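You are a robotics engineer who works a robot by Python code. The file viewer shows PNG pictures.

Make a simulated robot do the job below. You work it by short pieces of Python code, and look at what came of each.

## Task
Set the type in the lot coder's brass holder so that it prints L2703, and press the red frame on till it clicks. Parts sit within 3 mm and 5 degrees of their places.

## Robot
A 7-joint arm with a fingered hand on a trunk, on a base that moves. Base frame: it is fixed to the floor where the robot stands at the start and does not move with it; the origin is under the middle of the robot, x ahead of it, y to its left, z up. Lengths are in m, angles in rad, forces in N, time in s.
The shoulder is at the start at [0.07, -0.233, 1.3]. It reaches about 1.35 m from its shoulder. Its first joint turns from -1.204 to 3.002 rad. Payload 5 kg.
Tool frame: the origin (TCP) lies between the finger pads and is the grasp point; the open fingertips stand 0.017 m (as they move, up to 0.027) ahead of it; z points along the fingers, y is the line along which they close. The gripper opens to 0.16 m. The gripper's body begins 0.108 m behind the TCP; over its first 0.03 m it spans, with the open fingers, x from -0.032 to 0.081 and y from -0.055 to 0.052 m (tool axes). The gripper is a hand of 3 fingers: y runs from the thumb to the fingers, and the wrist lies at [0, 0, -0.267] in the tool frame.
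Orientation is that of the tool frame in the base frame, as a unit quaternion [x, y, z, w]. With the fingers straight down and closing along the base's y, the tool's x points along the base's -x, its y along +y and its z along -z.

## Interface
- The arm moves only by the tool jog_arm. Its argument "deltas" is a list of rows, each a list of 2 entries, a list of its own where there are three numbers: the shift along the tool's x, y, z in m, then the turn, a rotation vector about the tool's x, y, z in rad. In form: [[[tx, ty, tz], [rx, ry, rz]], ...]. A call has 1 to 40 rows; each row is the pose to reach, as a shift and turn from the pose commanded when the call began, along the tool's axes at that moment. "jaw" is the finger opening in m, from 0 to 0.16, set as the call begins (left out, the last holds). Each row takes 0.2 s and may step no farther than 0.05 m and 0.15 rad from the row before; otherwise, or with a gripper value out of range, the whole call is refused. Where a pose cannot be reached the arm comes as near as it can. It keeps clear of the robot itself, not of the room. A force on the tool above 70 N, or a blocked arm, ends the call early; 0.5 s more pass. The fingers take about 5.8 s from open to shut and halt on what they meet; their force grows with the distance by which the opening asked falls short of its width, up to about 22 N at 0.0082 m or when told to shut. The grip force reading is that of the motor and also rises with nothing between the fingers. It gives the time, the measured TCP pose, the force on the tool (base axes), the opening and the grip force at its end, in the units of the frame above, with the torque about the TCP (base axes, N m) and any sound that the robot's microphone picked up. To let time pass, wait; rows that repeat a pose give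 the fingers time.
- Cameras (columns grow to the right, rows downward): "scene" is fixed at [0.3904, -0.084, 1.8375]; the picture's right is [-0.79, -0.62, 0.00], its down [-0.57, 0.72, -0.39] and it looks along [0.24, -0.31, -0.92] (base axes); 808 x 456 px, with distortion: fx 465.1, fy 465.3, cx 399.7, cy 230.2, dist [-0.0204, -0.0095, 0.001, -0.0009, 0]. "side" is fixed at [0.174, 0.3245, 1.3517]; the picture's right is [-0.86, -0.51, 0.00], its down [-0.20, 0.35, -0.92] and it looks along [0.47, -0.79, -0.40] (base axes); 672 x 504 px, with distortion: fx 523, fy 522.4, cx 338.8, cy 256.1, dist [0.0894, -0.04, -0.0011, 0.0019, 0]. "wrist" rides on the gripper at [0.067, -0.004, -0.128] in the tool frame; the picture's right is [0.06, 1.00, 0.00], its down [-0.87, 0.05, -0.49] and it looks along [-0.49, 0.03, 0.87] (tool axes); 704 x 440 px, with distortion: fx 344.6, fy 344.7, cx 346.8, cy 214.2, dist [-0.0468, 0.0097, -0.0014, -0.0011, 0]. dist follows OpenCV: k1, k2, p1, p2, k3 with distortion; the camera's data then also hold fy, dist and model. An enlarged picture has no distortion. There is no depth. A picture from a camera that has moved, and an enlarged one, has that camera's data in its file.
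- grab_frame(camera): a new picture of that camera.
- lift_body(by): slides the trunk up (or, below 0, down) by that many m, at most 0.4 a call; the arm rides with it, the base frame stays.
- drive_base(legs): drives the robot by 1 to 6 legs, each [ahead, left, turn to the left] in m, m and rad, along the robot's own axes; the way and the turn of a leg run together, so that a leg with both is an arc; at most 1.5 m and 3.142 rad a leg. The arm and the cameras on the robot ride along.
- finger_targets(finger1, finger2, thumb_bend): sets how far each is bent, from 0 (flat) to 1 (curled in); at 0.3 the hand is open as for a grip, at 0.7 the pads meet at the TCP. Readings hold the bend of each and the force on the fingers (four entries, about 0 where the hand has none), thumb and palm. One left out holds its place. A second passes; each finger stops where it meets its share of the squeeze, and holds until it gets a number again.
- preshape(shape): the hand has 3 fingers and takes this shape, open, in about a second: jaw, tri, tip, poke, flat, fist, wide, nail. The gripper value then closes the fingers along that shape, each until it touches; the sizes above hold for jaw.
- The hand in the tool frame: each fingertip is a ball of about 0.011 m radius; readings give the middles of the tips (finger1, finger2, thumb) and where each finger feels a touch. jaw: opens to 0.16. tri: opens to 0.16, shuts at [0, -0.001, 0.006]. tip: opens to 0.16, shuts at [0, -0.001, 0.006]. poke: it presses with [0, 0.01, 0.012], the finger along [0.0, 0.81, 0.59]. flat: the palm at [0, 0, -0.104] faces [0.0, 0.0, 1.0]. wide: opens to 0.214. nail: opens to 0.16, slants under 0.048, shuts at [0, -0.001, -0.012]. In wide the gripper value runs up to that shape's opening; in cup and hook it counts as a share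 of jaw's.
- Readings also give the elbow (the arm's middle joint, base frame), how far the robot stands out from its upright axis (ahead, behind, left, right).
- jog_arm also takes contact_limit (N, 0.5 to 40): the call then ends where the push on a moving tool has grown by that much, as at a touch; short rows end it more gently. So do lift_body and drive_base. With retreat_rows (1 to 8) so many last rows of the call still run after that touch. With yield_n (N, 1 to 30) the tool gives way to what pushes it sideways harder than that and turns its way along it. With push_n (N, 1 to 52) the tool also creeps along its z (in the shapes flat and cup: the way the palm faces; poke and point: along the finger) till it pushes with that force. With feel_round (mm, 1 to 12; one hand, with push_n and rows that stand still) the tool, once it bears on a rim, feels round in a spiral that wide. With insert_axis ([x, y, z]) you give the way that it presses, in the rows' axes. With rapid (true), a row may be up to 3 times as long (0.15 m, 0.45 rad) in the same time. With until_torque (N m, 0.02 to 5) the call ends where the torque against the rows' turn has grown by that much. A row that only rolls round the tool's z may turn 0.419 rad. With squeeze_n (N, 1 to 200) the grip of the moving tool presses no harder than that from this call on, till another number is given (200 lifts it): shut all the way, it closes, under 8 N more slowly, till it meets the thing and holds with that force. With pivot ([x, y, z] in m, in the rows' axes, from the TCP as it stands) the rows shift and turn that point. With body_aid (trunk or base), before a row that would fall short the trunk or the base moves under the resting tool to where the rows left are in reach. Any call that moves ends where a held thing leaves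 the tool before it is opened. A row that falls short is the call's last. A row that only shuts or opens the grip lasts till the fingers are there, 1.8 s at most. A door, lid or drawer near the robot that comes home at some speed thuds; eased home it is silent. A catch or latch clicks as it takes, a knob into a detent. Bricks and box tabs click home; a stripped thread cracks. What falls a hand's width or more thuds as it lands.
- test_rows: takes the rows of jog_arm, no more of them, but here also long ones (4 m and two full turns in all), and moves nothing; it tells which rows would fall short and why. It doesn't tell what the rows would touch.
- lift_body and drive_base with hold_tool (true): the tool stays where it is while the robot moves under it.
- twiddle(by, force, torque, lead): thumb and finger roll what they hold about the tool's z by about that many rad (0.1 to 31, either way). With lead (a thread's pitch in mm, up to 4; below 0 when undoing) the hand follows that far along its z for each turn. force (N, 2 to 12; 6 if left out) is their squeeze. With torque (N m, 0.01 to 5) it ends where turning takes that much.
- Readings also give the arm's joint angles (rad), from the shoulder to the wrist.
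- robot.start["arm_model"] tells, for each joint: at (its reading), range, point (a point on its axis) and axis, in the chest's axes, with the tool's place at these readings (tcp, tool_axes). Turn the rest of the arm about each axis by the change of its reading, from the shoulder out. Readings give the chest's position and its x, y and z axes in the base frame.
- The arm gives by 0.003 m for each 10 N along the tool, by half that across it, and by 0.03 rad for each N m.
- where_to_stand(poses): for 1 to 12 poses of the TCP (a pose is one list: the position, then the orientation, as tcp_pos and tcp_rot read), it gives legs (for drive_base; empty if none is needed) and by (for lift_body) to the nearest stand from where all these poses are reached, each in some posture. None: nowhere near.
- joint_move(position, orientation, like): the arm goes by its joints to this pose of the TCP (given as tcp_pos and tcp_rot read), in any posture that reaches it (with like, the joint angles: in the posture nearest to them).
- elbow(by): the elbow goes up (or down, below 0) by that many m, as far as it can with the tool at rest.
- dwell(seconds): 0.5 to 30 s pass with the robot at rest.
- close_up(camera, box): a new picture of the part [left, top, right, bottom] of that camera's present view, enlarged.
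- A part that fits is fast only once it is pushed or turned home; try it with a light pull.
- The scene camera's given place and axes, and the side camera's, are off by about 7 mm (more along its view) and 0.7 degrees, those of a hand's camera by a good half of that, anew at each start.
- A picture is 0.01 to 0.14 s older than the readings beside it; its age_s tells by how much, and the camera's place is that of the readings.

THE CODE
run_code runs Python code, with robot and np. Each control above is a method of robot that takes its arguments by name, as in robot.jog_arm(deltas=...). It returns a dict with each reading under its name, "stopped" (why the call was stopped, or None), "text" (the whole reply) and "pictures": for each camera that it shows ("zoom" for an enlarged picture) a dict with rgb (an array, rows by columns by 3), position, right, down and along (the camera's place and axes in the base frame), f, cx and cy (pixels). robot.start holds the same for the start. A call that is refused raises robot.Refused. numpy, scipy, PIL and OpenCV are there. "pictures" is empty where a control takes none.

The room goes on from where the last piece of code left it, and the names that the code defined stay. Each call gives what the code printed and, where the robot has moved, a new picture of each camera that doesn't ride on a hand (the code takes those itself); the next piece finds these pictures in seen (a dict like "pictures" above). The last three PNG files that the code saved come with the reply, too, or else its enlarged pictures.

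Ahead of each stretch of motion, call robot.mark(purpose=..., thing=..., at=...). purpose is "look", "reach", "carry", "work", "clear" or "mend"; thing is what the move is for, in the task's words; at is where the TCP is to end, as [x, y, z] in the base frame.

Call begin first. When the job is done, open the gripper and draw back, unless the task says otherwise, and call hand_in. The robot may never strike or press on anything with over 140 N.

Request:
begin()

```text
The code runs in /workdir/runs/start0.
clock: 0.0
tcp_pos: [0.6122, -0.7387, 1.0756]
tcp_rot: [0.0, 1.0, 0.0, 0.0]
wrist_force: [-0.5, 1.0, -0.2]
ft_torque: [0.0, -0.02, 0.0]
opening: 0.1599
grasp_force: 0.1
shape: jaw
bend: [0.3, 0.3, 0.3]
finger forces: [0.0, 0.0, 0.0, 0.1, 0.0, 0.0]
fingertips: [[0.0148, 0.0897, 0.0062], [-0.0151, 0.0906, 0.0068], [0.0006, -0.0923, 0.0043]]
joint angles: [2.32, 0.173, 2.115, 1.754, 0.759, 0.604, 1.166]
elbow: [0.4876, -0.364, 1.6585]
trunk travel left (down, up): [-0.69, 0.25]
robot x, y, heading: [-0.0001, -0.0004, 0.002]
stands out: [0.677, 0.28, 0.28, 0.845]
chest position: [0.0054, -0.0051, 1.2976]
chest axes: [[1.0, 0.0, -0.0041], [0.0, 1.0, 0.0046], [0.0041, -0.0046, 1.0]]
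at 0 s; pictures: scene, side
```

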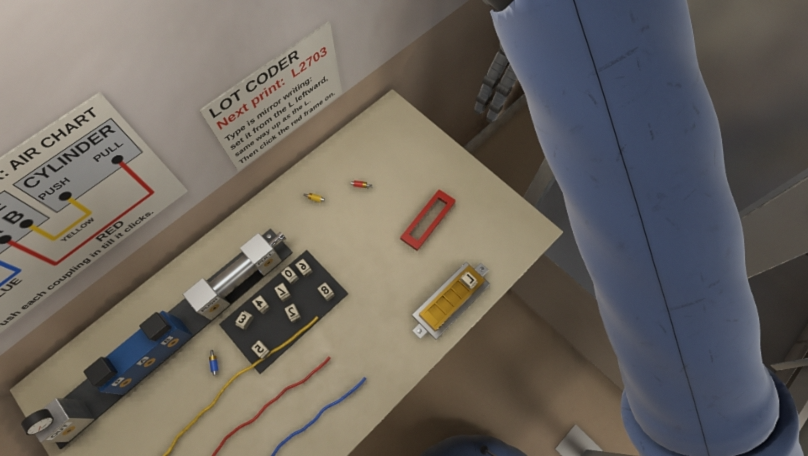

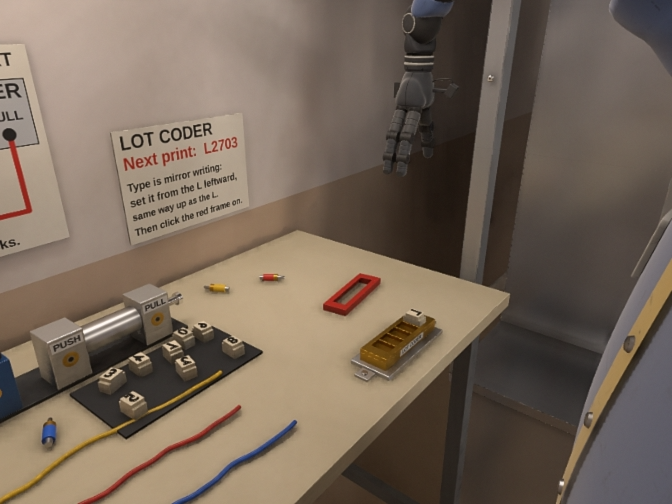

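```python
from PIL import Image
import cv2
print(robot.start.keys())
def save(p,name):
    Image.fromarray(p['rgb']).save(name)
r=robot.close_up(camera='scene',box=[215,240,355,380]); zs1=r['pictures']['zoom']; save(zs1,'a.png'); print(r['text'])
r=robot.close_up(camera='scene',box=[395,245,505,350]); zs2=r['pictures']['zoom']; save(zs2,'b.png')
r=robot.close_up(camera='side',box=[80,300,270,440]); zd1=r['pictures']['zoom']; save(zd1,'c.png')
print({k:(v if k!='rgb' else v.shape) for k,v in zs1.items()})
print(robot.start['arm_model'])
```

```text
dict_keys(['stopped', 'text', 'clock', 'tcp_pos', 'tcp_rot', 'wrist_force', 'ft_torque', 'opening', 'grasp_force', 'shape', 'bend', 'finger forces', 'fingertips', 'joint angles', 'elbow', 'trunk travel left (down, up)', 'robot x, y, heading', 'stands out', 'chest position', 'chest axes', 'pictures', 'arm_model'])
3.24 times; it has an f, cx and cy of its own
{'position': array([ 0.3904, -0.084 ,  1.8375]), 'right': array([-0.787 , -0.6169,  0.    ]), 'down': array([-0.5675,  0.724 , -0.3921]), 'along': array([ 0.2419, -0.3086, -0.9199]), 'f': 1507.2, 'cx': 776.9, 'cy': -31.8, 'age_s': 0.088, 'rgb': (455, 808, 3)}
{'at': [2.31902, 0.17349, 2.11586, 1.75406, 0.75904, 0.60406, 1.16553], 'range': [[-1.15192, 2.96706], [-0.40143, 2.56563], [-2.56563, 2.56563], [0.03491, 2.51327], [-1.46608, 1.46608], [-2.00713, 2.00713], [-3.00197, 3.00197]], 'point': [[0.0646, -0.1392, 0.0015], [0.0646, -0.2272, 0.0019], [0.1858, -0.2557, 0.1154], [0.4778, -0.3542, 0.3624], [0.5534, -0.7054, 0.1338], [0.6031, -0.7271, 0.0568], [0.6035, -0.7275, 0.0018]], 'axis': [[0.0, -1.0, 0.0046], [0.6834, -0.0034, -0.73], [0.7191, -0.1695, 0.6739], [0.6497, 0.508, -0.5655], [0.752, -0.3205, 0.576], [0.3947, 0.9188, -0.004], [0.0074, -0.0076, -0.9999]], 'slides':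 [False, False, False, False, False, False, False], 'tcp': [0.6051, -0.7291, -0.2099], 'tool_axes': [[-1.0, 0.0005, -0.0074], [0.0006, 1.0, -0.0076], [0.0074, -0.0076, -0.9999]]}
at 0 s; pictures: a.png, b.png, c.png
```

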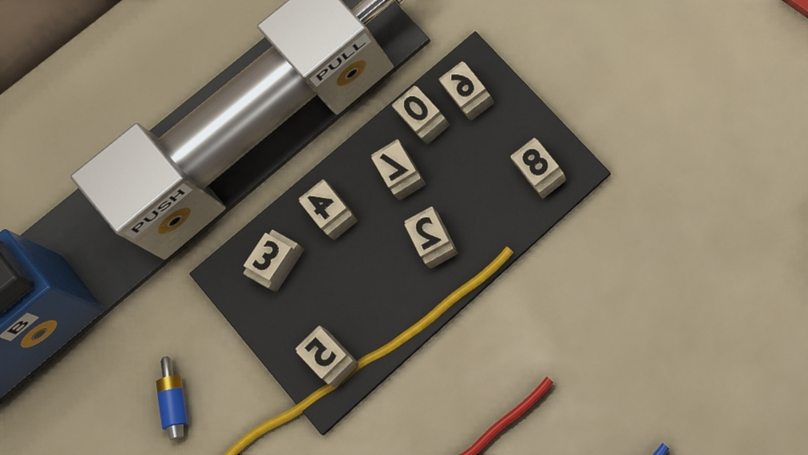

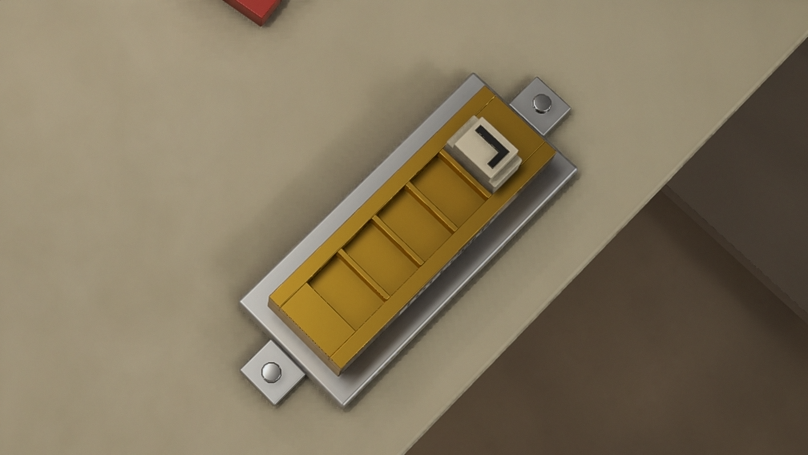

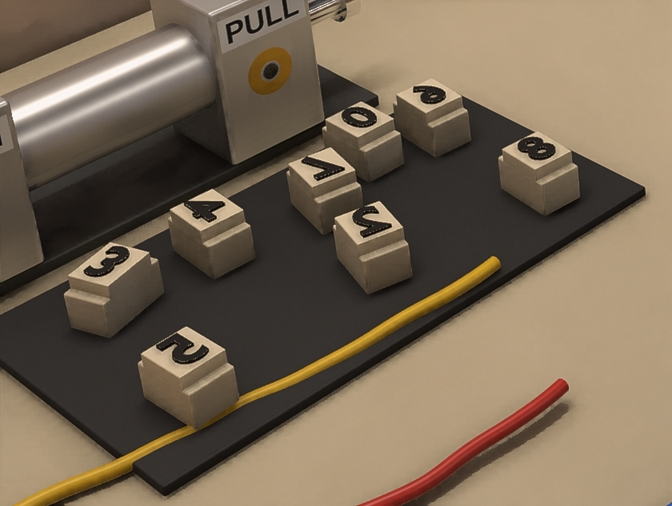

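```python
def cu(cam,cx,cy,w,name=None):
    asp={'scene':456/808,'side':504/672,'wrist':440/704}[cam]
    h=w*asp
    r=robot.close_up(camera=cam,box=[int(cx-w/2),int(cy-h/2),int(cx+w/2),int(cy+h/2)])
    p=r['pictures']['zoom']
    if name: save(p,name)
    return p
zsign=cu('side',180,180,180,'a.png')
zd2=cu('side',397,345,112,'b.png')
zd3=cu('side',352,295,112,'c.png')
```

```text
at 0 s; pictures: a.png, b.png, c.png
```

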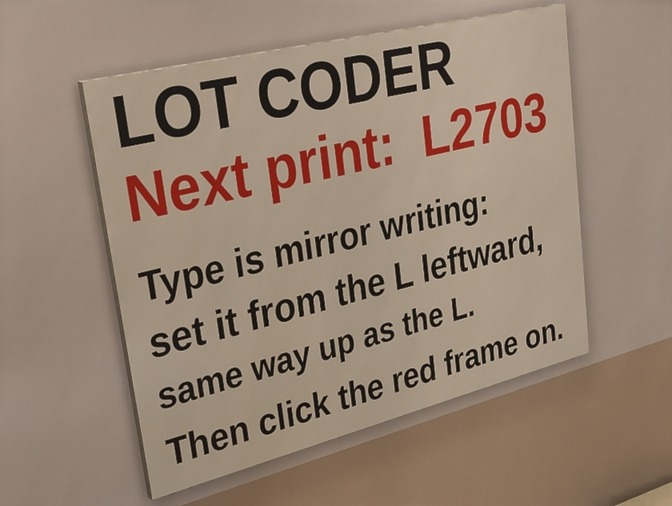

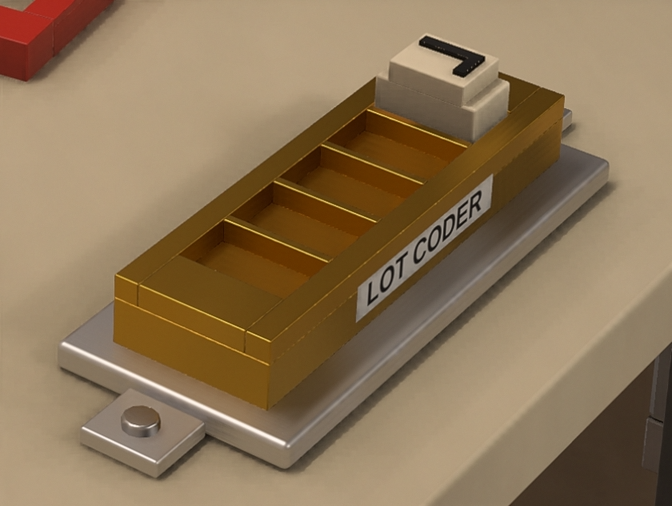

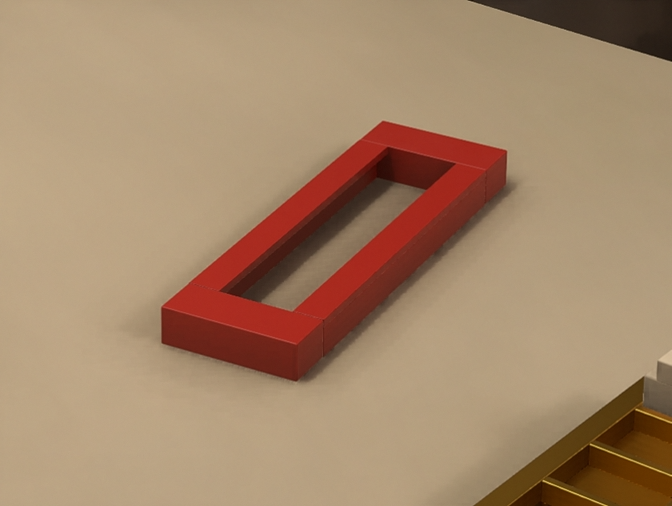

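```python
zs_h=cu('scene',450,298,140,'a.png')
zs_f=cu('scene',428,220,136,'b.png')
zs_t=cu('scene',285,295,136,'c.png')
```

```text
at 0 s; pictures: a.png, b.png, c.png
```

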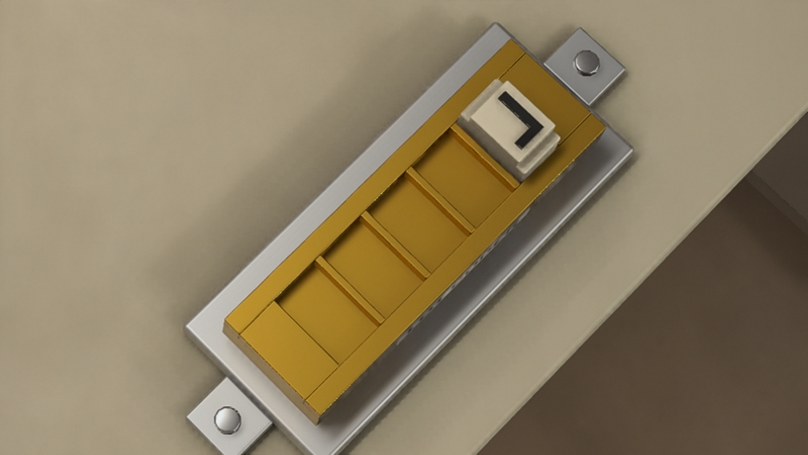

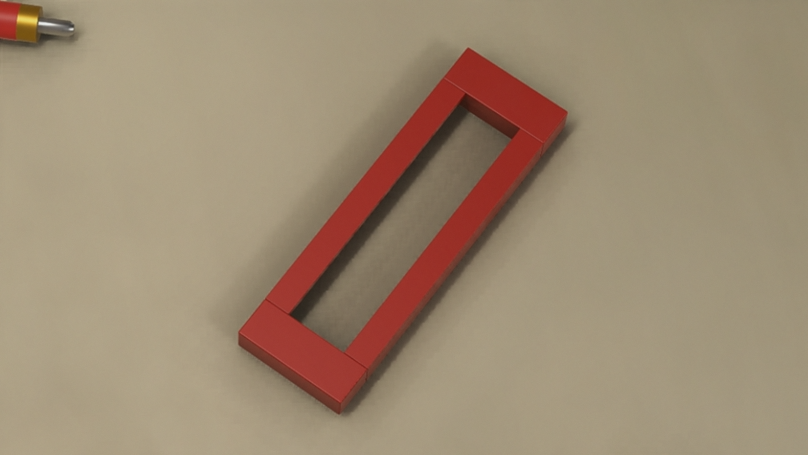

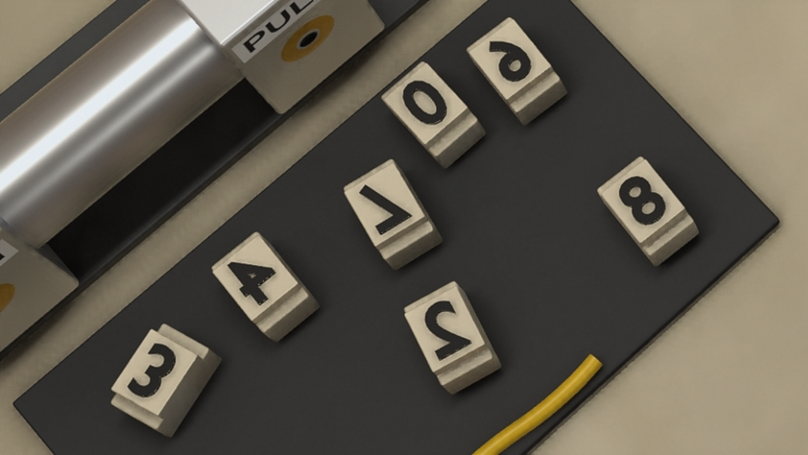

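```python
from scipy.spatial.transform import Rotation as Rot
np.set_printoptions(precision=4,suppress=True,linewidth=160)
def ray(p,uv):
    u,v=uv
    fy=p.get('fy',p['f'])
    if p.get('dist') is not None:
        K=np.array([[p['f'],0,p['cx']],[0,fy,p['cy']],[0,0,1]])
        x,y=cv2.undistortPoints(np.array([[[u,v]]],float),K,np.array(p['dist'],float))[0,0]
    else:
        x=(u-p['cx'])/p['f']; y=(v-p['cy'])/fy
    d=np.array(p['right'])*x+np.array(p['down'])*y+np.array(p['along'])
    return np.array(p['position'],float),d/np.linalg.norm(d)
def tri(*obs):
    A=np.zeros((3,3));b=np.zeros(3);rs=[ray(p,uv) for p,uv in obs]
    for o,d in rs:
        M=np.eye(3)-np.outer(d,d);A+=M;b+=M@o
    X=np.linalg.solve(A,b)
    return X,[round(float(np.linalg.norm(np.cross(X-o,d))),4) for o,d in rs]
def onz(p,uv,z):
    o,d=ray(p,uv);return o+d*(z-o[2])/d[2]
def proj(p,X):
    X=np.atleast_2d(X)-np.array(p['position'])
    c=np.stack([X@np.array(p['right']),X@np.array(p['down']),X@np.array(p['along'])],1)
    x=c[:,0]/c[:,2];y=c[:,1]/c[:,2]
    if p.get('dist') is not None:
        k1,k2,p1,p2,k3=p['dist'];r2=x*x+y*y;g=1+k1*r2+k2*r2**2+k3*r2**3
        x,y=x*g+2*p1*x*y+p2*(r2+2*x*x),y*g+p1*(r2+2*y*y)+2*p2*x*y
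    return np.stack([x*p['f']+p['cx'],y*p.get('fy',p['f'])+p['cy']],1)
for n,a,b in [('hB',(605,128),(564,95)),('hC',(317,414),(272,342)),('hD',(225,319),(115,274))]:
    print(n,*tri((zs_h,a),(zd2,b)))
for a,b in zip([(469,48), (568,112), (342,404), (239,333)],[(384,121), (507,150), (297,345), (162,307)]):
    print('f',*tri((zs_f,a),(zd3,b)))
print('fb',*tri((zs_f,(341,414)),(zd3,(297,380))))
for a,b in [((610,174),(645,187)),((324,433),(165,488))]:
    print('mat',*tri((zs1,a),(zd1,b)))
for n,a,b in [('0',(424,102),(359,117)),('7',(383,207),(322,165)),('2',(446,329),(372,221)),('3',(153,370),(107,261)),('8',(641,201),(537,147))]:
    print(n,*tri((zs_t,a),(zd1,b)))
print('L',*tri((zs_h,(515,122)),(zd2,(444,57))))
```

```text
hB [ 0.4254 -0.4194  0.9   ] [0.0003, 0.0003]
hC [ 0.4456 -0.2717  0.8985] [0.0012, 0.0012]
hD [ 0.492  -0.2781  0.899 ] [0.0003, 0.0003]
f [ 0.6333 -0.541   0.8849] [0.0004, 0.0004]
f [ 0.5866 -0.542   0.885 ] [0.0004, 0.0004]
f [ 0.5825 -0.3921  0.8839] [0.0004, 0.0004]
f [ 0.6298 -0.391   0.8842] [0.0002, 0.0002]
fb [ 0.5829 -0.3928  0.8714] [0.0003, 0.0003]
mat [ 0.6389 -0.2238  0.8758] [0.0001, 0.0001]
mat [0.6721 0.009  0.8717] [0.0002, 0.0002]
0 [ 0.7615 -0.1756  0.8991] [0.0001, 0.0001]
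7 [ 0.7457 -0.1386  0.8998] [0.0001, 0.0001]
2 [ 0.6986 -0.1208  0.8984] [0.0004, 0.0004]
3 [ 0.7688 -0.0476  0.8983] [0.0004, 0.0004]
8 [ 0.6755 -0.1964  0.8999] [0.0003, 0.0003]
L [ 0.4519 -0.3953  0.9164] [0.0002, 0.0002]
at 0 s; pictures: none, as the robot has not moved
```

```python
def topview(p,z,x0,x1,y0,y1,res=0.0002,grid=0.01):
    # picture: up = +x, right = -y
    H=int((x1-x0)/res);W=int((y1-y0)/res)
    vv,uu=np.mgrid[0:H,0:W]
    X=np.stack([x1-vv.ravel()*res,y1-uu.ravel()*res,np.full(H*W,z)],1)
    q=proj(p,X).reshape(H,W,2).astype(np.float32)
    im=cv2.remap(np.ascontiguousarray(p['rgb']),q[...,0],q[...,1],cv2.INTER_CUBIC)
    if grid:
        ov=im.copy()
        for x in np.arange(np.ceil(x0/grid)*grid,x1,grid):
            v=int(round((x1-x)/res));cv2.line(ov,(0,v),(W,v),(0,255,255),1);cv2.putText(im,'%.3f'%x,(2,v-2),0,0.4,(255,255,0),1);cv2.putText(ov,'%.3f'%x,(2,v-2),0,0.4,(255,255,0),1)
        for y in np.arange(np.ceil(y0/grid)*grid,y1,grid):
            u=int(round((y1-y)/res));cv2.line(ov,(u,0),(u,H),(0,255,255),1);cv2.putText(im,'%.2f'%y,(u+2,12),0,0.4,(255,255,0),1);cv2.putText(ov,'%.2f'%y,(u+2,12),0,0.4,(255,255,0),1)
        im=cv2.addWeighted(im,0.75,ov,0.25,0)
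    return im
Image.fromarray(topview(zs1,0.899,0.63,0.86,-0.25,0.03,res=0.00025)).save('a.png')
Image.fromarray(topview(zs_h,0.899,0.40,0.52,-0.45,-0.25)).save('b.png')
Image.fromarray(topview(zd1,0.899,0.63,0.86,-0.25,0.03,res=0.00025)).save('c.png')
```

```text
at 0 s; pictures: a.png, b.png, c.png
```

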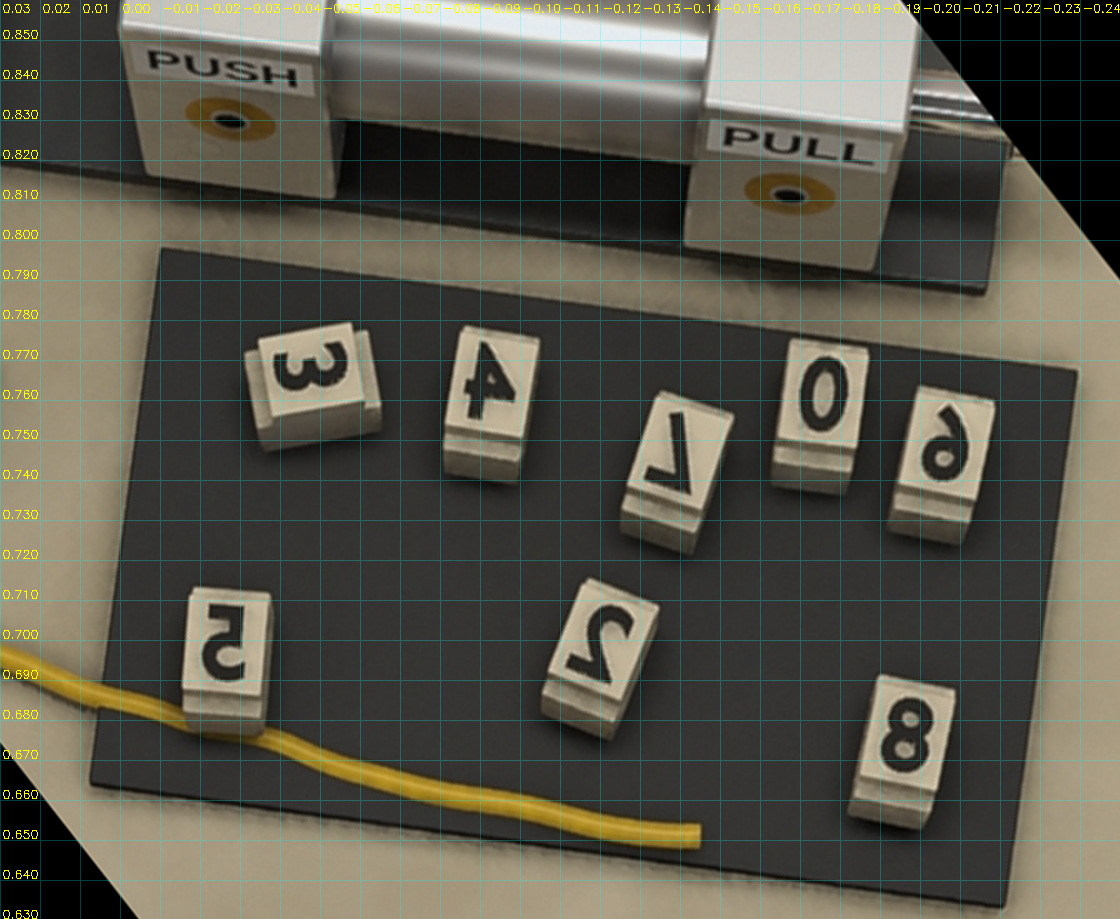

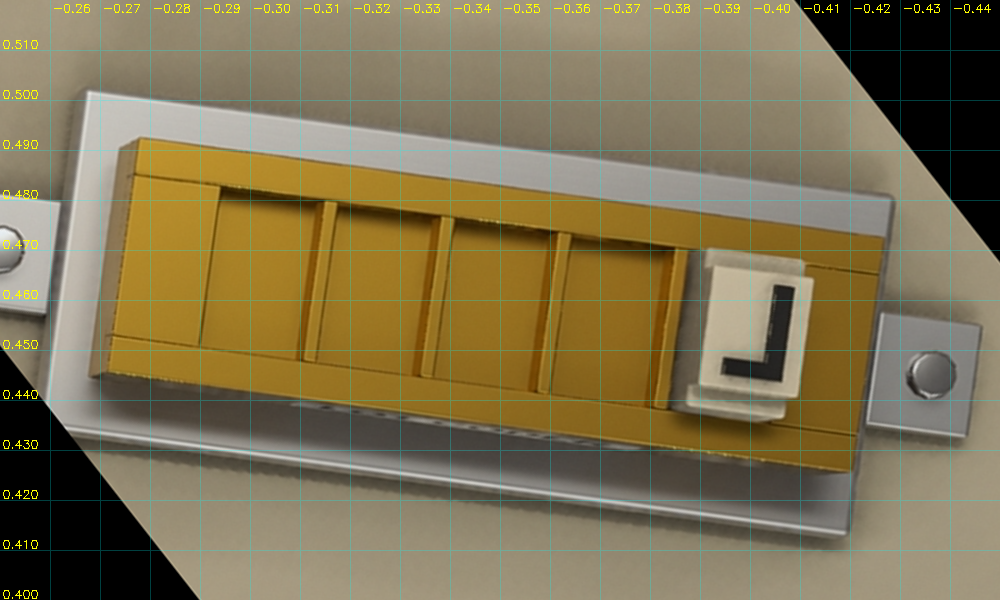

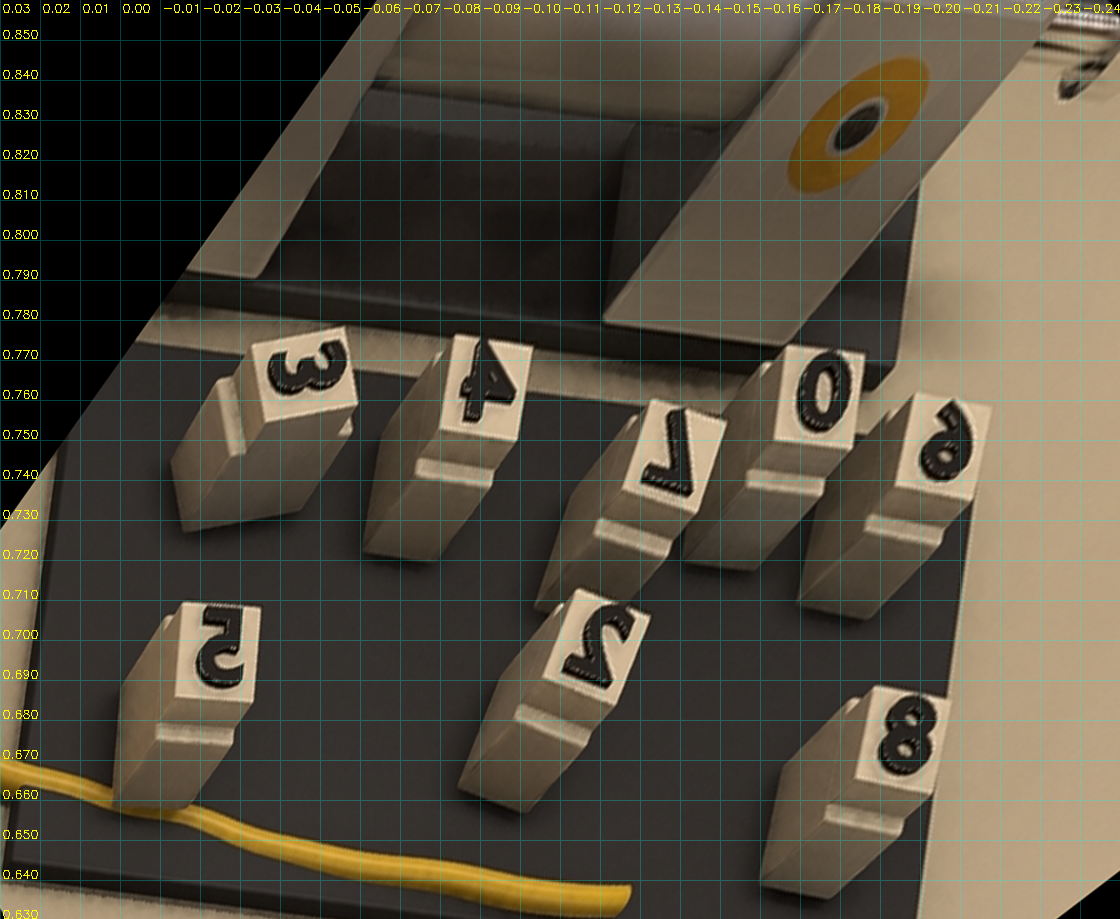

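```python
zh=cu('side',415,115,190,'a.png')
r=robot.grab_frame(camera='wrist'); w0=r['pictures']['wrist']; save(w0,'b.png')
print({k:(v if k!='rgb' else v.shape) for k,v in w0.items()})
zh2=cu('scene',500,85,160,'c.png')
```

```text
{'position': array([ 0.5469, -0.7428,  1.2041]), 'right': array([-0.0622,  0.9981,  0.0018]), 'down': array([0.8691, 0.0532, 0.4918]), 'along': array([ 0.4907,  0.0321, -0.8708]), 'f': 344.6, 'cx': 346.8, 'cy': 214.2, 'fy': 344.7, 'dist': array([-0.0468,  0.0097, -0.0014, -0.0011,  0.    ]), 'model': 'radial', 'age_s': 0.11, 'rgb': (440, 704, 3)}
at 0 s; pictures: a.png, b.png, c.png
```

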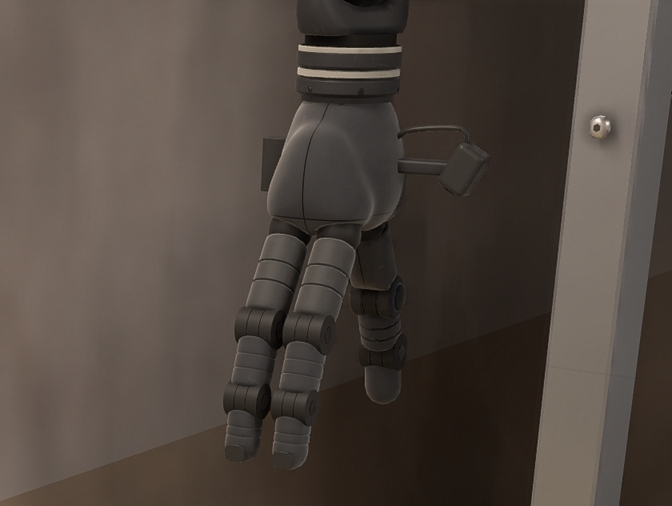

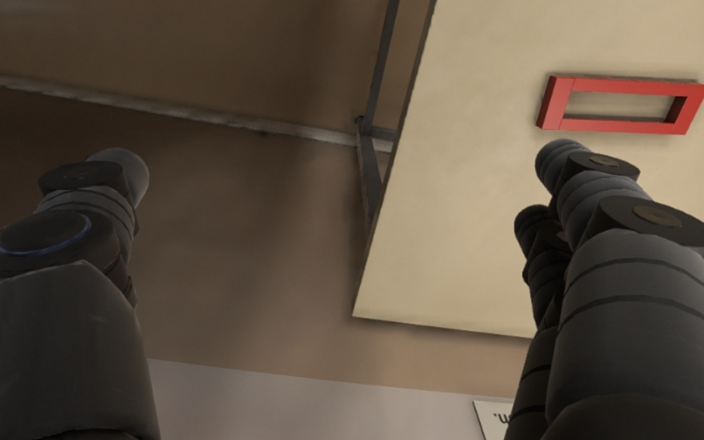

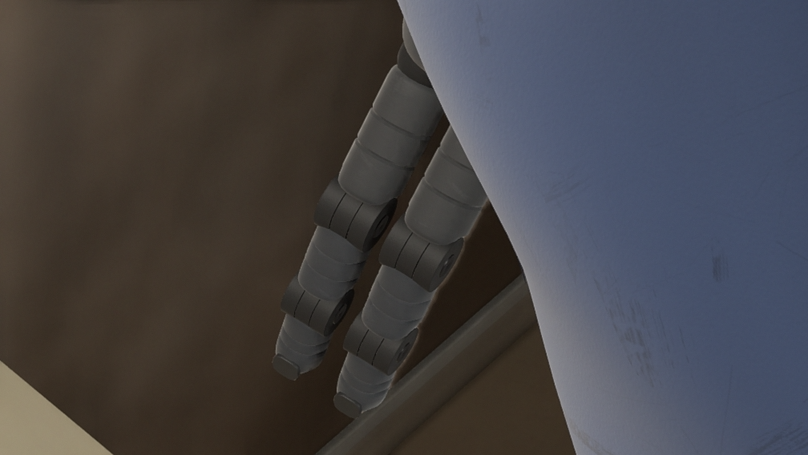

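```python
def Rpsi(psi_deg):
    return Rot.from_euler('z',psi_deg,degrees=True)*Rot.from_quat([0,1,0,0])
robot.mark(purpose='reach',thing='type 2',at=[0.6986,-0.1208,0.90])
r=robot.preshape(shape='tip'); print(r['text'])
last=r
cmd_p=np.array(robot.start['tcp_pos'],float); cmd_R=Rot.from_quat(robot.start['tcp_rot'])
def row(p,R):
    return [list(map(float,cmd_R.inv().apply(np.array(p)-cmd_p))),list(map(float,(cmd_R.inv()*R).as_rotvec()))]
def rowpsi(p,psi,psi0=0):
    return [list(map(float,cmd_R.inv().apply(np.array(p)-cmd_p))),[0,0,float(-np.radians(psi-psi0))]]
t=robot.test_rows(deltas=[rowpsi([0.6986,-0.1208,1.0],72),rowpsi([0.6986,-0.1208,0.9],72),rowpsi([0.457,-0.372,0.95],82),rowpsi([0.7457,-0.1386,0.95],170),rowpsi([0.7457,-0.1386,0.9],253)])
print(t['text'])
zh=cu('side',415,115,190,'a.png')
r=robot.grab_frame(camera='wrist'); w0=r['pictures']['wrist']; save(w0,'b.png')
```

```text
clock: 0.9
tcp_pos: [0.6122, -0.7383, 1.0757]
tcp_rot: [0.0, 1.0, 0.001, -0.001]
wrist_force: [0.3, 1.1, 0.2]
ft_torque: [0.02, 0.01, -0.02]
opening: 0.1599
grasp_force: 0.0
shape: tip
bend: [0.3, 0.3, 0.3]
finger forces: [0.0, 0.0, 0.1, 0.0, 0.1, 0.1]
fingertips: [[0.0148, 0.0897, 0.0062], [-0.0151, 0.0906, 0.0068], [0.0006, -0.0923, 0.0043]]
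joint angles: [2.32, 0.173, 2.115, 1.754, 0.759, 0.606, 1.166]
elbow: [0.4876, -0.364, 1.6585]
trunk travel left (down, up): [-0.69, 0.25]
robot x, y, heading: [-0.0001, -0.0004, 0.002]
stands out: [0.678, 0.28, 0.28, 0.845]
chest position: [0.0054, -0.0052, 1.2976]
chest axes: [[1.0, 0.0, -0.0041], [0.0, 1.0, 0.0047], [0.0041, -0.0047, 1.0]]
would fall short: row 1, 2, 3, 4, 5 (row 1: the arm would meet the robot's body; short by 0.247 m and 0.506 rad; another posture of the arm reaches the last pose; with body_aid the robot looks for a place from which the rows are in reach)
fingertips at the last pose, as now bent (base frame): [[0.837, -0.15, 0.896], [0.828, -0.179, 0.896], [0.659, -0.111, 0.898]]
at 1 s; pictures: scene, side, a.png, b.png
```

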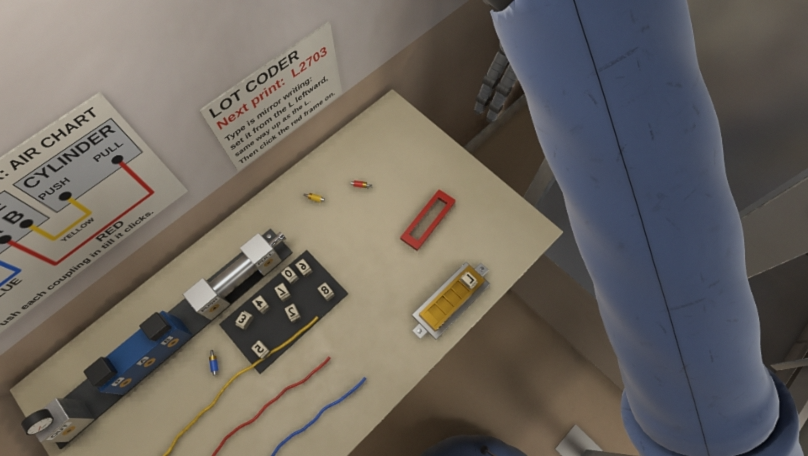

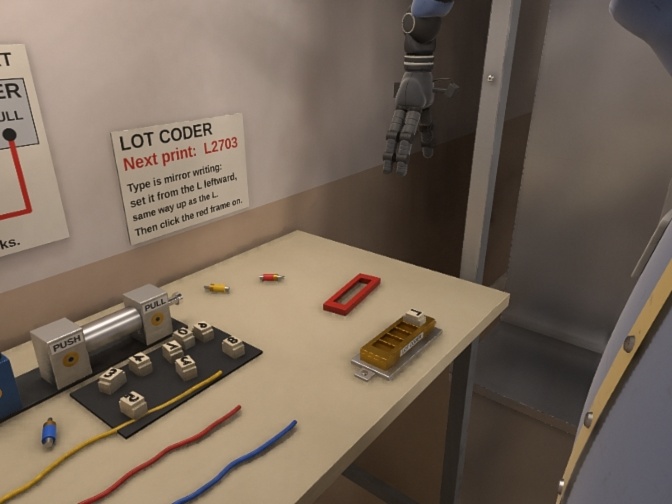

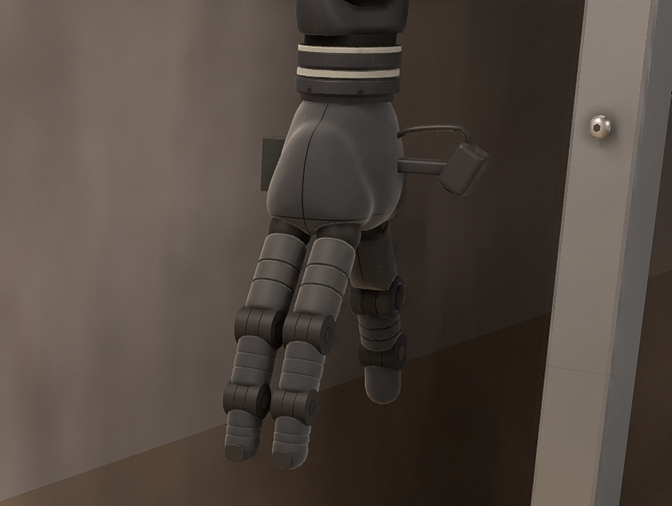

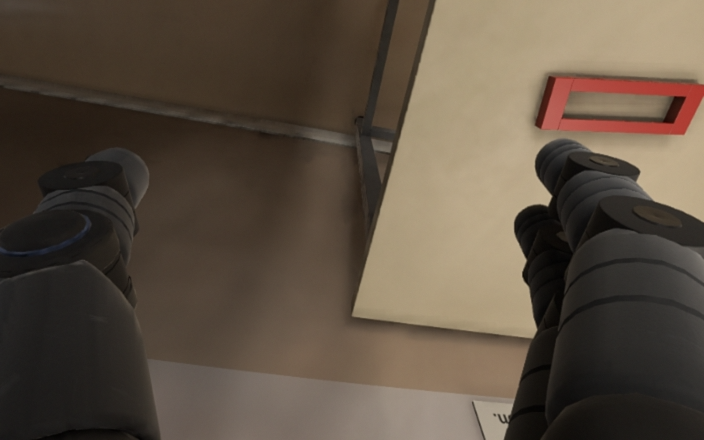

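```python
def pose(p,psi): return list(map(float,p))+list(map(float,Rpsi(psi).as_quat()))
P=[pose([0.6986,-0.1208,0.9],72),pose([0.457,-0.372,0.91],82),pose([0.7457,-0.1386,0.9],253),pose([0.7615,-0.1756,0.9],82),pose([0.7688,-0.0476,0.9],190),pose([0.467,-0.30,0.91],82),pose([0.608,-0.466,0.88],90),pose([0.467,-0.30,1.0],82)]
print(robot.where_to_stand(poses=P)['text'])
for p,psi in [([0.6986,-0.1208,0.95],72),([0.6986,-0.1208,0.95],-108),([0.457,-0.372,0.95],82),([0.467,-0.30,0.95],82),([0.608,-0.466,0.9],90)]:
    print(p,psi,robot.test_rows(deltas=[rowpsi(p,psi)])['text'])
AM=robot.start['arm_model']
def fk(q,chest=None,full=False):
    R=np.eye(3);t=np.zeros(3);pts=[]
    for i in range(7):
        a=np.array(AM['axis'][i]);a=a/np.linalg.norm(a);pt=np.array(AM['point'][i])
        pts.append(R@pt+t)
        Ri=Rot.from_rotvec(a*(q[i]-AM['at'][i])).as_matrix()
        t=t+R@(pt-Ri@pt);R=R@Ri
    C=np.array(robot.start['chest axes']).T;c=np.array(robot.start['chest position']) if chest is None else np.array(chest)
    p=C@(R@np.array(AM['tcp'])+t)+c;Rt=C@R@np.array(AM['tool_axes']).T
    if full: return p,Rt,np.array([C@x+c for x in pts])
    return p,Rt
print(fk(AM['at'],full=True))
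```

```text
legs: []
by: 0.1
[0.6986, -0.1208, 0.95] 72 would fall short: row 1 (row 1: the arm would meet the robot's body; short by 0.242 m and 0.471 rad; another posture of the arm reaches the last pose; with body_aid the robot looks for a place from which the rows are in reach)
fingertips at the last pose, as now bent (base frame): [[0.609, -0.106, 0.946], [0.619, -0.078, 0.946], [0.787, -0.149, 0.948]]
[0.6986, -0.1208, 0.95] -108 would fall short: row 1 (row 1: the arm would meet the robot's body; short by 0.239 m and 0.716 rad; another posture of the arm reaches the last pose; with body_aid the robot looks for a place from which the rows are in reach)
fingertips at the last pose, as now bent (base frame): [[0.79, -0.134, 0.946], [0.781, -0.162, 0.946], [0.612, -0.092, 0.948]]
[0.457, -0.372, 0.95] 82 every row is in reach
fingertips at the last pose, as now bent (base frame): [[0.367, -0.373, 0.946], [0.371, -0.344, 0.946], [0.549, -0.384, 0.948]]
[0.467, -0.3, 0.95] 82 would fall short: row 1 (row 1: the arm would meet the robot's body; short by 0.048 m and 0.14 rad; another posture of the arm reaches the last pose; with body_aid the robot looks for a place from which the rows are in reach)
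fingertips at the last pose, as now bent (base frame): [[0.377, -0.301, 0.946], [0.381, -0.272, 0.946], [0.559, -0.312, 0.948]]
[0.608, -0.466, 0.9] 90 every row is in reach
fingertips at the last pose, as now bent (base frame): [[0.519, -0.48, 0.896], [0.519, -0.45, 0.896], [0.701, -0.465, 0.898]]
(array([ 0.6096, -0.7332,  1.0819]), array([[-1.    ,  0.0006,  0.0033],
       [ 0.0005,  1.    , -0.003 ],
       [-0.0033, -0.003 , -1.    ]]), array([[ 0.07  , -0.1443,  1.2982],
       [ 0.07  , -0.2323,  1.2982],
       [ 0.1917, -0.2613,  1.4111],
       [ 0.4847, -0.361 ,  1.6564],
       [ 0.5593, -0.7111,  1.4259],
       [ 0.6087, -0.7325,  1.3486],
       [ 0.6089, -0.7326,  1.2936]]))
at 1 s; pictures: scene, side
```

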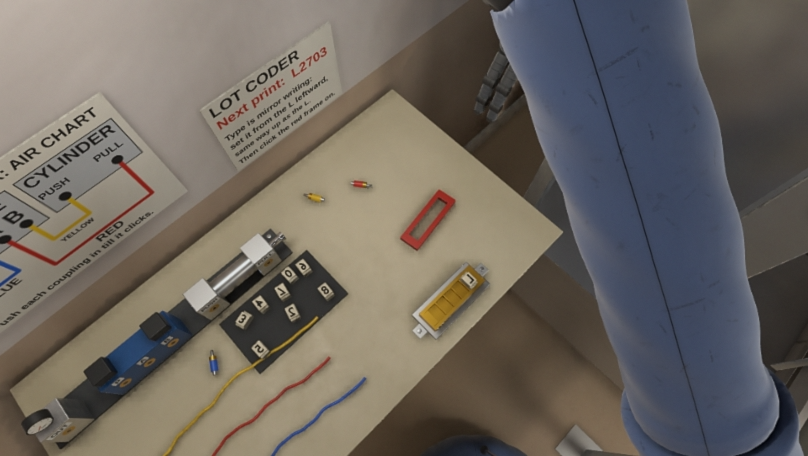

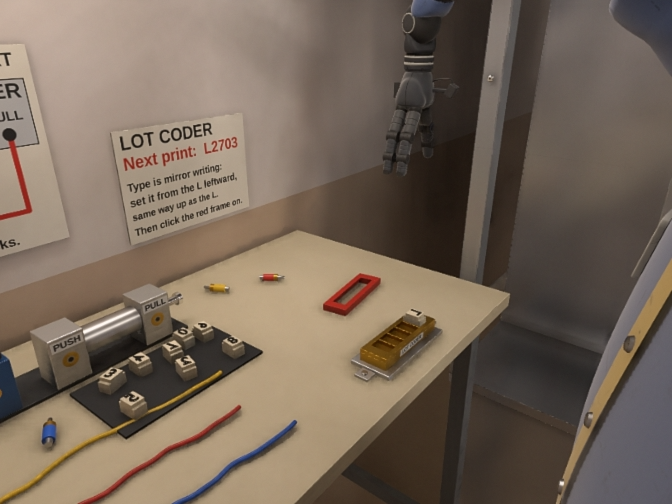

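```python
from scipy.optimize import least_squares
rng=np.array(AM['range'])
def ik(p,R,q0,j2=None,chest=None):
    Rm=R.as_matrix()
    def f(q):
        pp,RR=fk(q,chest)
        e=list((pp-p)*10)+list(Rot.from_matrix(RR@Rm.T).as_rotvec()*3)
        if j2 is not None: e.append((q[1]-j2)*0.3)
        return np.array(e+list((q-q0)*0.001))
    s=least_squares(f,np.clip(q0,rng[:,0]+1e-3,rng[:,1]-1e-3),bounds=(rng[:,0],rng[:,1]))
    return s.x,np.linalg.norm(s.fun[:6])
c0=np.array(robot.start['chest position'])
for dz in [0,0.1,0.2]:
  for j2 in [0.2,0.5,0.8]:
    print('dz',dz,'j2',j2)
    for p,psi in [([0.6986,-0.1208,1.0],72),([0.6986,-0.1208,0.9],72),([0.7688,-0.0476,0.9],82),([0.457,-0.372,0.92],82),([0.467,-0.30,0.98],82),([0.608,-0.466,0.89],90)]:
        q,e=ik(np.array(p),Rpsi(psi),np.array(AM['at']),j2,c0+[0,0,dz])
        print('  ',p,q.round(2),round(e,3),fk(q,c0+[0,0,dz],True)[2][3].round(2))
```

```text
dz 0 j2 0.2
   [0.6986, -0.1208, 1.0] [ 2.27 -0.4   2.57  1.89  1.03  0.43  0.67] 0.998 [ 0.49 -0.03  1.61]
   [0.6986, -0.1208, 0.9] [ 2.11 -0.4   2.57  1.86  0.99  0.3   0.63] 0.998 [ 0.54 -0.03  1.54]
   [0.7688, -0.0476, 0.9] [ 2.   -0.4   2.57  1.49  1.12  0.48  0.79] 1.186 [ 0.56 -0.03  1.49]
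   [0.457, -0.372, 0.92] [ 2.32 -0.14  2.57  2.48  0.5  -0.03 -0.21] 0.016 [ 0.5  -0.18  1.65]
   [0.467, -0.3, 0.98] [ 2.43 -0.38  2.57  2.51  0.65  0.09 -0.05] 0.031 [ 0.44 -0.04  1.68]
   [0.608, -0.466, 0.89] [ 2.23 -0.    2.57  2.09  0.46  0.2  -0.28] 0.007 [ 0.53 -0.25  1.61]
dz 0 j2 0.5
   [0.6986, -0.1208, 1.0] [ 2.27 -0.4   2.57  1.89  1.03  0.43  0.67] 0.998 [ 0.49 -0.03  1.61]
   [0.6986, -0.1208, 0.9] [ 2.11 -0.4   2.57  1.86  0.99  0.3   0.63] 0.998 [ 0.54 -0.03  1.54]
   [0.7688, -0.0476, 0.9] [ 2.   -0.4   2.57  1.49  1.12  0.48  0.79] 1.186 [ 0.56 -0.03  1.49]
   [0.457, -0.372, 0.92] [ 2.32 -0.13  2.57  2.48  0.5  -0.03 -0.21] 0.031 [ 0.5  -0.18  1.66]
   [0.467, -0.3, 0.98] [ 2.43 -0.37  2.57  2.51  0.64  0.09 -0.06] 0.044 [ 0.44 -0.05  1.68]
   [0.608, -0.466, 0.89] [ 2.23  0.    2.57  2.09  0.46  0.2  -0.28] 0.016 [ 0.53 -0.25  1.62]
dz 0 j2 0.8
   [0.6986, -0.1208, 1.0] [ 2.27 -0.4   2.57  1.89  1.03  0.43  0.67] 0.998 [ 0.49 -0.03  1.61]
   [0.6986, -0.1208, 0.9] [ 2.11 -0.4   2.57  1.86  0.99  0.3   0.63] 0.998 [ 0.54 -0.03  1.54]
   [0.7688, -0.0476, 0.9] [ 2.   -0.4   2.57  1.49  1.12  0.48  0.79] 1.186 [ 0.56 -0.03  1.49]
   [0.457, -0.372, 0.92] [ 2.32 -0.12  2.57  2.48  0.5  -0.03 -0.22] 0.045 [ 0.5  -0.18  1.66]
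   [0.467, -0.3, 0.98] [ 2.43 -0.37  2.57  2.51  0.64  0.09 -0.06] 0.057 [ 0.44 -0.05  1.68]
   [0.608, -0.466, 0.89] [ 2.23  0.    2.57  2.09  0.46  0.2  -0.28] 0.026 [ 0.53 -0.26  1.62]
dz 0.1 j2 0.2
   [0.6986, -0.1208, 1.0] [ 2.11 -0.4   2.57  1.86  0.99  0.3   0.63] 0.998 [ 0.54 -0.03  1.64]
   [0.6986, -0.1208, 0.9] [ 1.94 -0.4   2.57  1.79  0.94  0.19  0.64] 0.959 [ 0.57 -0.03  1.56]
   [0.7688, -0.0476, 0.9] [ 1.85 -0.4   2.57  1.43  1.03  0.4   0.77] 1.133 [ 0.58 -0.03  1.51]
   [0.457, -0.372, 0.92] [ 2.06 -0.15  2.57  2.4   0.59 -0.2  -0.17] 0.016 [ 0.58 -0.17  1.63]
   [0.467, -0.3, 0.98] [ 2.17 -0.38  2.57  2.47  0.69 -0.12 -0.03] 0.027 [ 0.52 -0.04  1.67]
   [0.608, -0.466, 0.89] [ 2.02 -0.01  2.57  2.02  0.52  0.07 -0.23] 0.007 [ 0.59 -0.25  1.62]
dz 0.1 j2 0.5
   [0.6986, -0.1208, 1.0] [ 2.11 -0.4   2.57  1.86  0.99  0.3   0.63] 0.998 [ 0.54 -0.03  1.64]
   [0.6986, -0.1208, 0.9] [ 1.94 -0.4   2.57  1.79  0.94  0.19  0.64] 0.959 [ 0.57 -0.03  1.56]
   [0.7688, -0.0476, 0.9] [ 1.85 -0.4   2.57  1.43  1.03  0.4   0.77] 1.133 [ 0.58 -0.03  1.51]
   [0.457, -0.372, 0.92] [ 2.06 -0.15  2.57  2.4   0.59 -0.2  -0.17] 0.03 [ 0.58 -0.17  1.63]
   [0.467, -0.3, 0.98] [ 2.17 -0.37  2.57  2.47  0.69 -0.12 -0.03] 0.041 [ 0.52 -0.05  1.67]
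   [0.608, -0.466, 0.89] [ 2.03 -0.01  2.57  2.02  0.52  0.07 -0.23] 0.016 [ 0.59 -0.25  1.62]
dz 0.1 j2 0.8
   [0.6986, -0.1208, 1.0] [ 2.11 -0.4   2.57  1.86  0.99  0.3   0.63] 0.998 [ 0.54 -0.03  1.64]
   [0.6986, -0.1208, 0.9] [ 1.94 -0.4   2.57  1.79  0.94  0.19  0.64] 0.959 [ 0.57 -0.03  1.56]
   [0.7688, -0.0476, 0.9] [ 1.85 -0.4   2.57  1.43  1.03  0.4   0.77] 1.133 [ 0.58 -0.03  1.51]
   [0.457, -0.372, 0.92] [ 2.06 -0.14  2.57  2.4   0.59 -0.2  -0.18] 0.044 [ 0.58 -0.18  1.63]
   [0.467, -0.3, 0.98] [ 2.17 -0.37  2.57  2.47  0.69 -0.12 -0.04] 0.055 [ 0.53 -0.05  1.67]
   [0.608, -0.466, 0.89] [ 2.03 -0.    2.57  2.02  0.52  0.07 -0.24] 0.025 [ 0.59 -0.25  1.62]
dz 0.2 j2 0.2
   [0.6986, -0.1208, 1.0] [ 1.94 -0.4   2.57  1.79  0.94  0.19  0.64] 0.959 [ 0.57 -0.03  1.66]
   [0.6986, -0.1208, 0.9] [ 1.78 -0.4   2.57  1.68  0.87  0.12  0.68] 0.879 [ 0.59 -0.03  1.57]
   [0.7688, -0.0476, 0.9] [ 1.71 -0.4   2.57  1.34  0.93  0.34  0.77] 1.021 [ 0.59 -0.03  1.54]
   [0.457, -0.372, 0.92] [ 1.83 -0.18  2.57  2.28  0.64 -0.33 -0.09] 0.016 [ 0.62 -0.15  1.61]
   [0.467, -0.3, 0.98] [ 1.94 -0.39  2.57  2.37  0.71 -0.28  0.03] 0.026 [ 0.57 -0.04  1.66]
   [0.608, -0.466, 0.89] [ 1.83 -0.02  2.57  1.91  0.56 -0.03 -0.16] 0.007 [ 0.62 -0.24  1.61]
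dz 0.2 j2 0.5
   [0.6986, -0.1208, 1.0] [ 1.94 -0.4   2.57  1.79  0.94  0.19  0.64] 0.959 [ 0.57 -0.03  1.66]
   [0.6986, -0.1208, 0.9] [ 1.78 -0.4   2.57  1.68  0.87  0.12  0.68] 0.879 [ 0.59 -0.03  1.57]
   [0.7688, -0.0476, 0.9] [ 1.71 -0.4   2.57  1.34  0.93  0.34  0.77] 1.021 [ 0.59 -0.03  1.54]
   [0.457, -0.372, 0.92] [ 1.83 -0.17  2.57  2.28  0.65 -0.33 -0.1 ] 0.029 [ 0.62 -0.15  1.61]
   [0.467, -0.3, 0.98] [ 1.94 -0.38  2.57  2.37  0.71 -0.28  0.03] 0.039 [ 0.57 -0.04  1.66]
   [0.608, -0.466, 0.89] [ 1.83 -0.02  2.57  1.91  0.56 -0.03 -0.17] 0.015 [ 0.62 -0.24  1.61]
dz 0.2 j2 0.8
   [0.6986, -0.1208, 1.0] [ 1.94 -0.4   2.57  1.79  0.94  0.19  0.64] 0.959 [ 0.57 -0.03  1.66]
   [0.6986, -0.1208, 0.9] [ 1.78 -0.4   2.57  1.68  0.87  0.12  0.68] 0.879 [ 0.59 -0.03  1.57]
   [0.7688, -0.0476, 0.9] [ 1.71 -0.4   2.57  1.34  0.93  0.34  0.77] 1.021 [ 0.59 -0.03  1.54]
   [0.457, -0.372, 0.92] [ 1.83 -0.17  2.57  2.28  0.65 -0.33 -0.1 ] 0.041 [ 0.62 -0.16  1.61]
   [0.467, -0.3, 0.98] [ 1.94 -0.37  2.57  2.37  0.71 -0.28  0.02] 0.052 [ 0.58 -0.05  1.66]
   [0.608, -0.466, 0.89] [ 1.83 -0.02  2.57  1.91  0.56 -0.03 -0.17] 0.024 [ 0.62 -0.24  1.61]
at 1 s; pictures: none, as the robot has not moved
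```

```python
def ikj(p,R,q0,j,val,chest=None):
    Rm=R.as_matrix()
    def f(q):
        pp,RR=fk(q,chest)
        return np.array(list((pp-p)*10)+list(Rot.from_matrix(RR@Rm.T).as_rotvec()*3)+[(q[j]-val)*0.5]+list((q-q0)*0.0005))
    s=least_squares(f,np.clip(q0,rng[:,0]+1e-3,rng[:,1]-1e-3),bounds=(rng[:,0],rng[:,1]),max_nfev=60)
    return s.x,np.linalg.norm(s.fun[:7])
rs=np.random.RandomState(0)
for dz in [0,0.2]:
  for p,psi in [([0.6986,-0.1208,0.9],72),([0.467,-0.30,0.92],82)]:
    print(dz,p)
    sols=[]
    for j3 in np.arange(-2.4,2.5,0.4):
        for k in range(3):
            q0=rs.uniform(rng[:,0],rng[:,1])*0.7;q0[2]=j3;q0[3]=1.8
            q,e=ikj(np.array(p),Rpsi(psi),q0,2,j3,c0+[0,0,dz])
            if e<0.01:
                print('  ',q.round(2),fk(q,c0+[0,0,dz],True)[2][3].round(2));break
```

```text
0 [0.6986, -0.1208, 0.9]
   [ 2.07  0.39 -2.4   1.96 -0.84  0.21  0.2 ] [ 0.55 -0.42  1.53]
   [ 1.81  0.55 -2.    1.93 -1.22  0.09  0.1 ] [ 0.56 -0.5   1.4 ]
0 [0.467, -0.3, 0.92]
   [ 2.17  0.94 -2.4   2.49 -1.1  -0.04 -0.03] [ 0.38 -0.67  1.47]
   [ 1.87  1.05 -2.    2.49 -1.35 -0.04 -0.03] [ 0.37 -0.7   1.37]
   [-1.02  2.18  0.8   2.49 -1.15 -0.04 -0.03] [ 0.38 -0.68  1.46]
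0.2 [0.6986, -0.1208, 0.9]
   [ 1.74  0.36 -2.4   1.8  -0.79 -0.    0.11] [ 0.6  -0.41  1.56]
   [ 1.5   0.52 -2.    1.76 -1.12 -0.15 -0.03] [ 0.57 -0.48  1.45]
   [ 1.24  0.57 -1.6   1.73 -1.4  -0.31 -0.12] [ 0.53 -0.51  1.34]
0.2 [0.467, -0.3, 0.92]
   [ 1.71  0.89 -2.4   2.29 -0.94 -0.38 -0.19] [ 0.44 -0.65  1.52]
   [ 1.42  1.01 -2.    2.28 -1.18 -0.41 -0.23] [ 0.39 -0.69  1.43]
   [ 1.11  1.05 -1.6   2.28 -1.38 -0.45 -0.25] [ 0.35 -0.7   1.36]
at 1 s; pictures: none, as the robot has not moved
```

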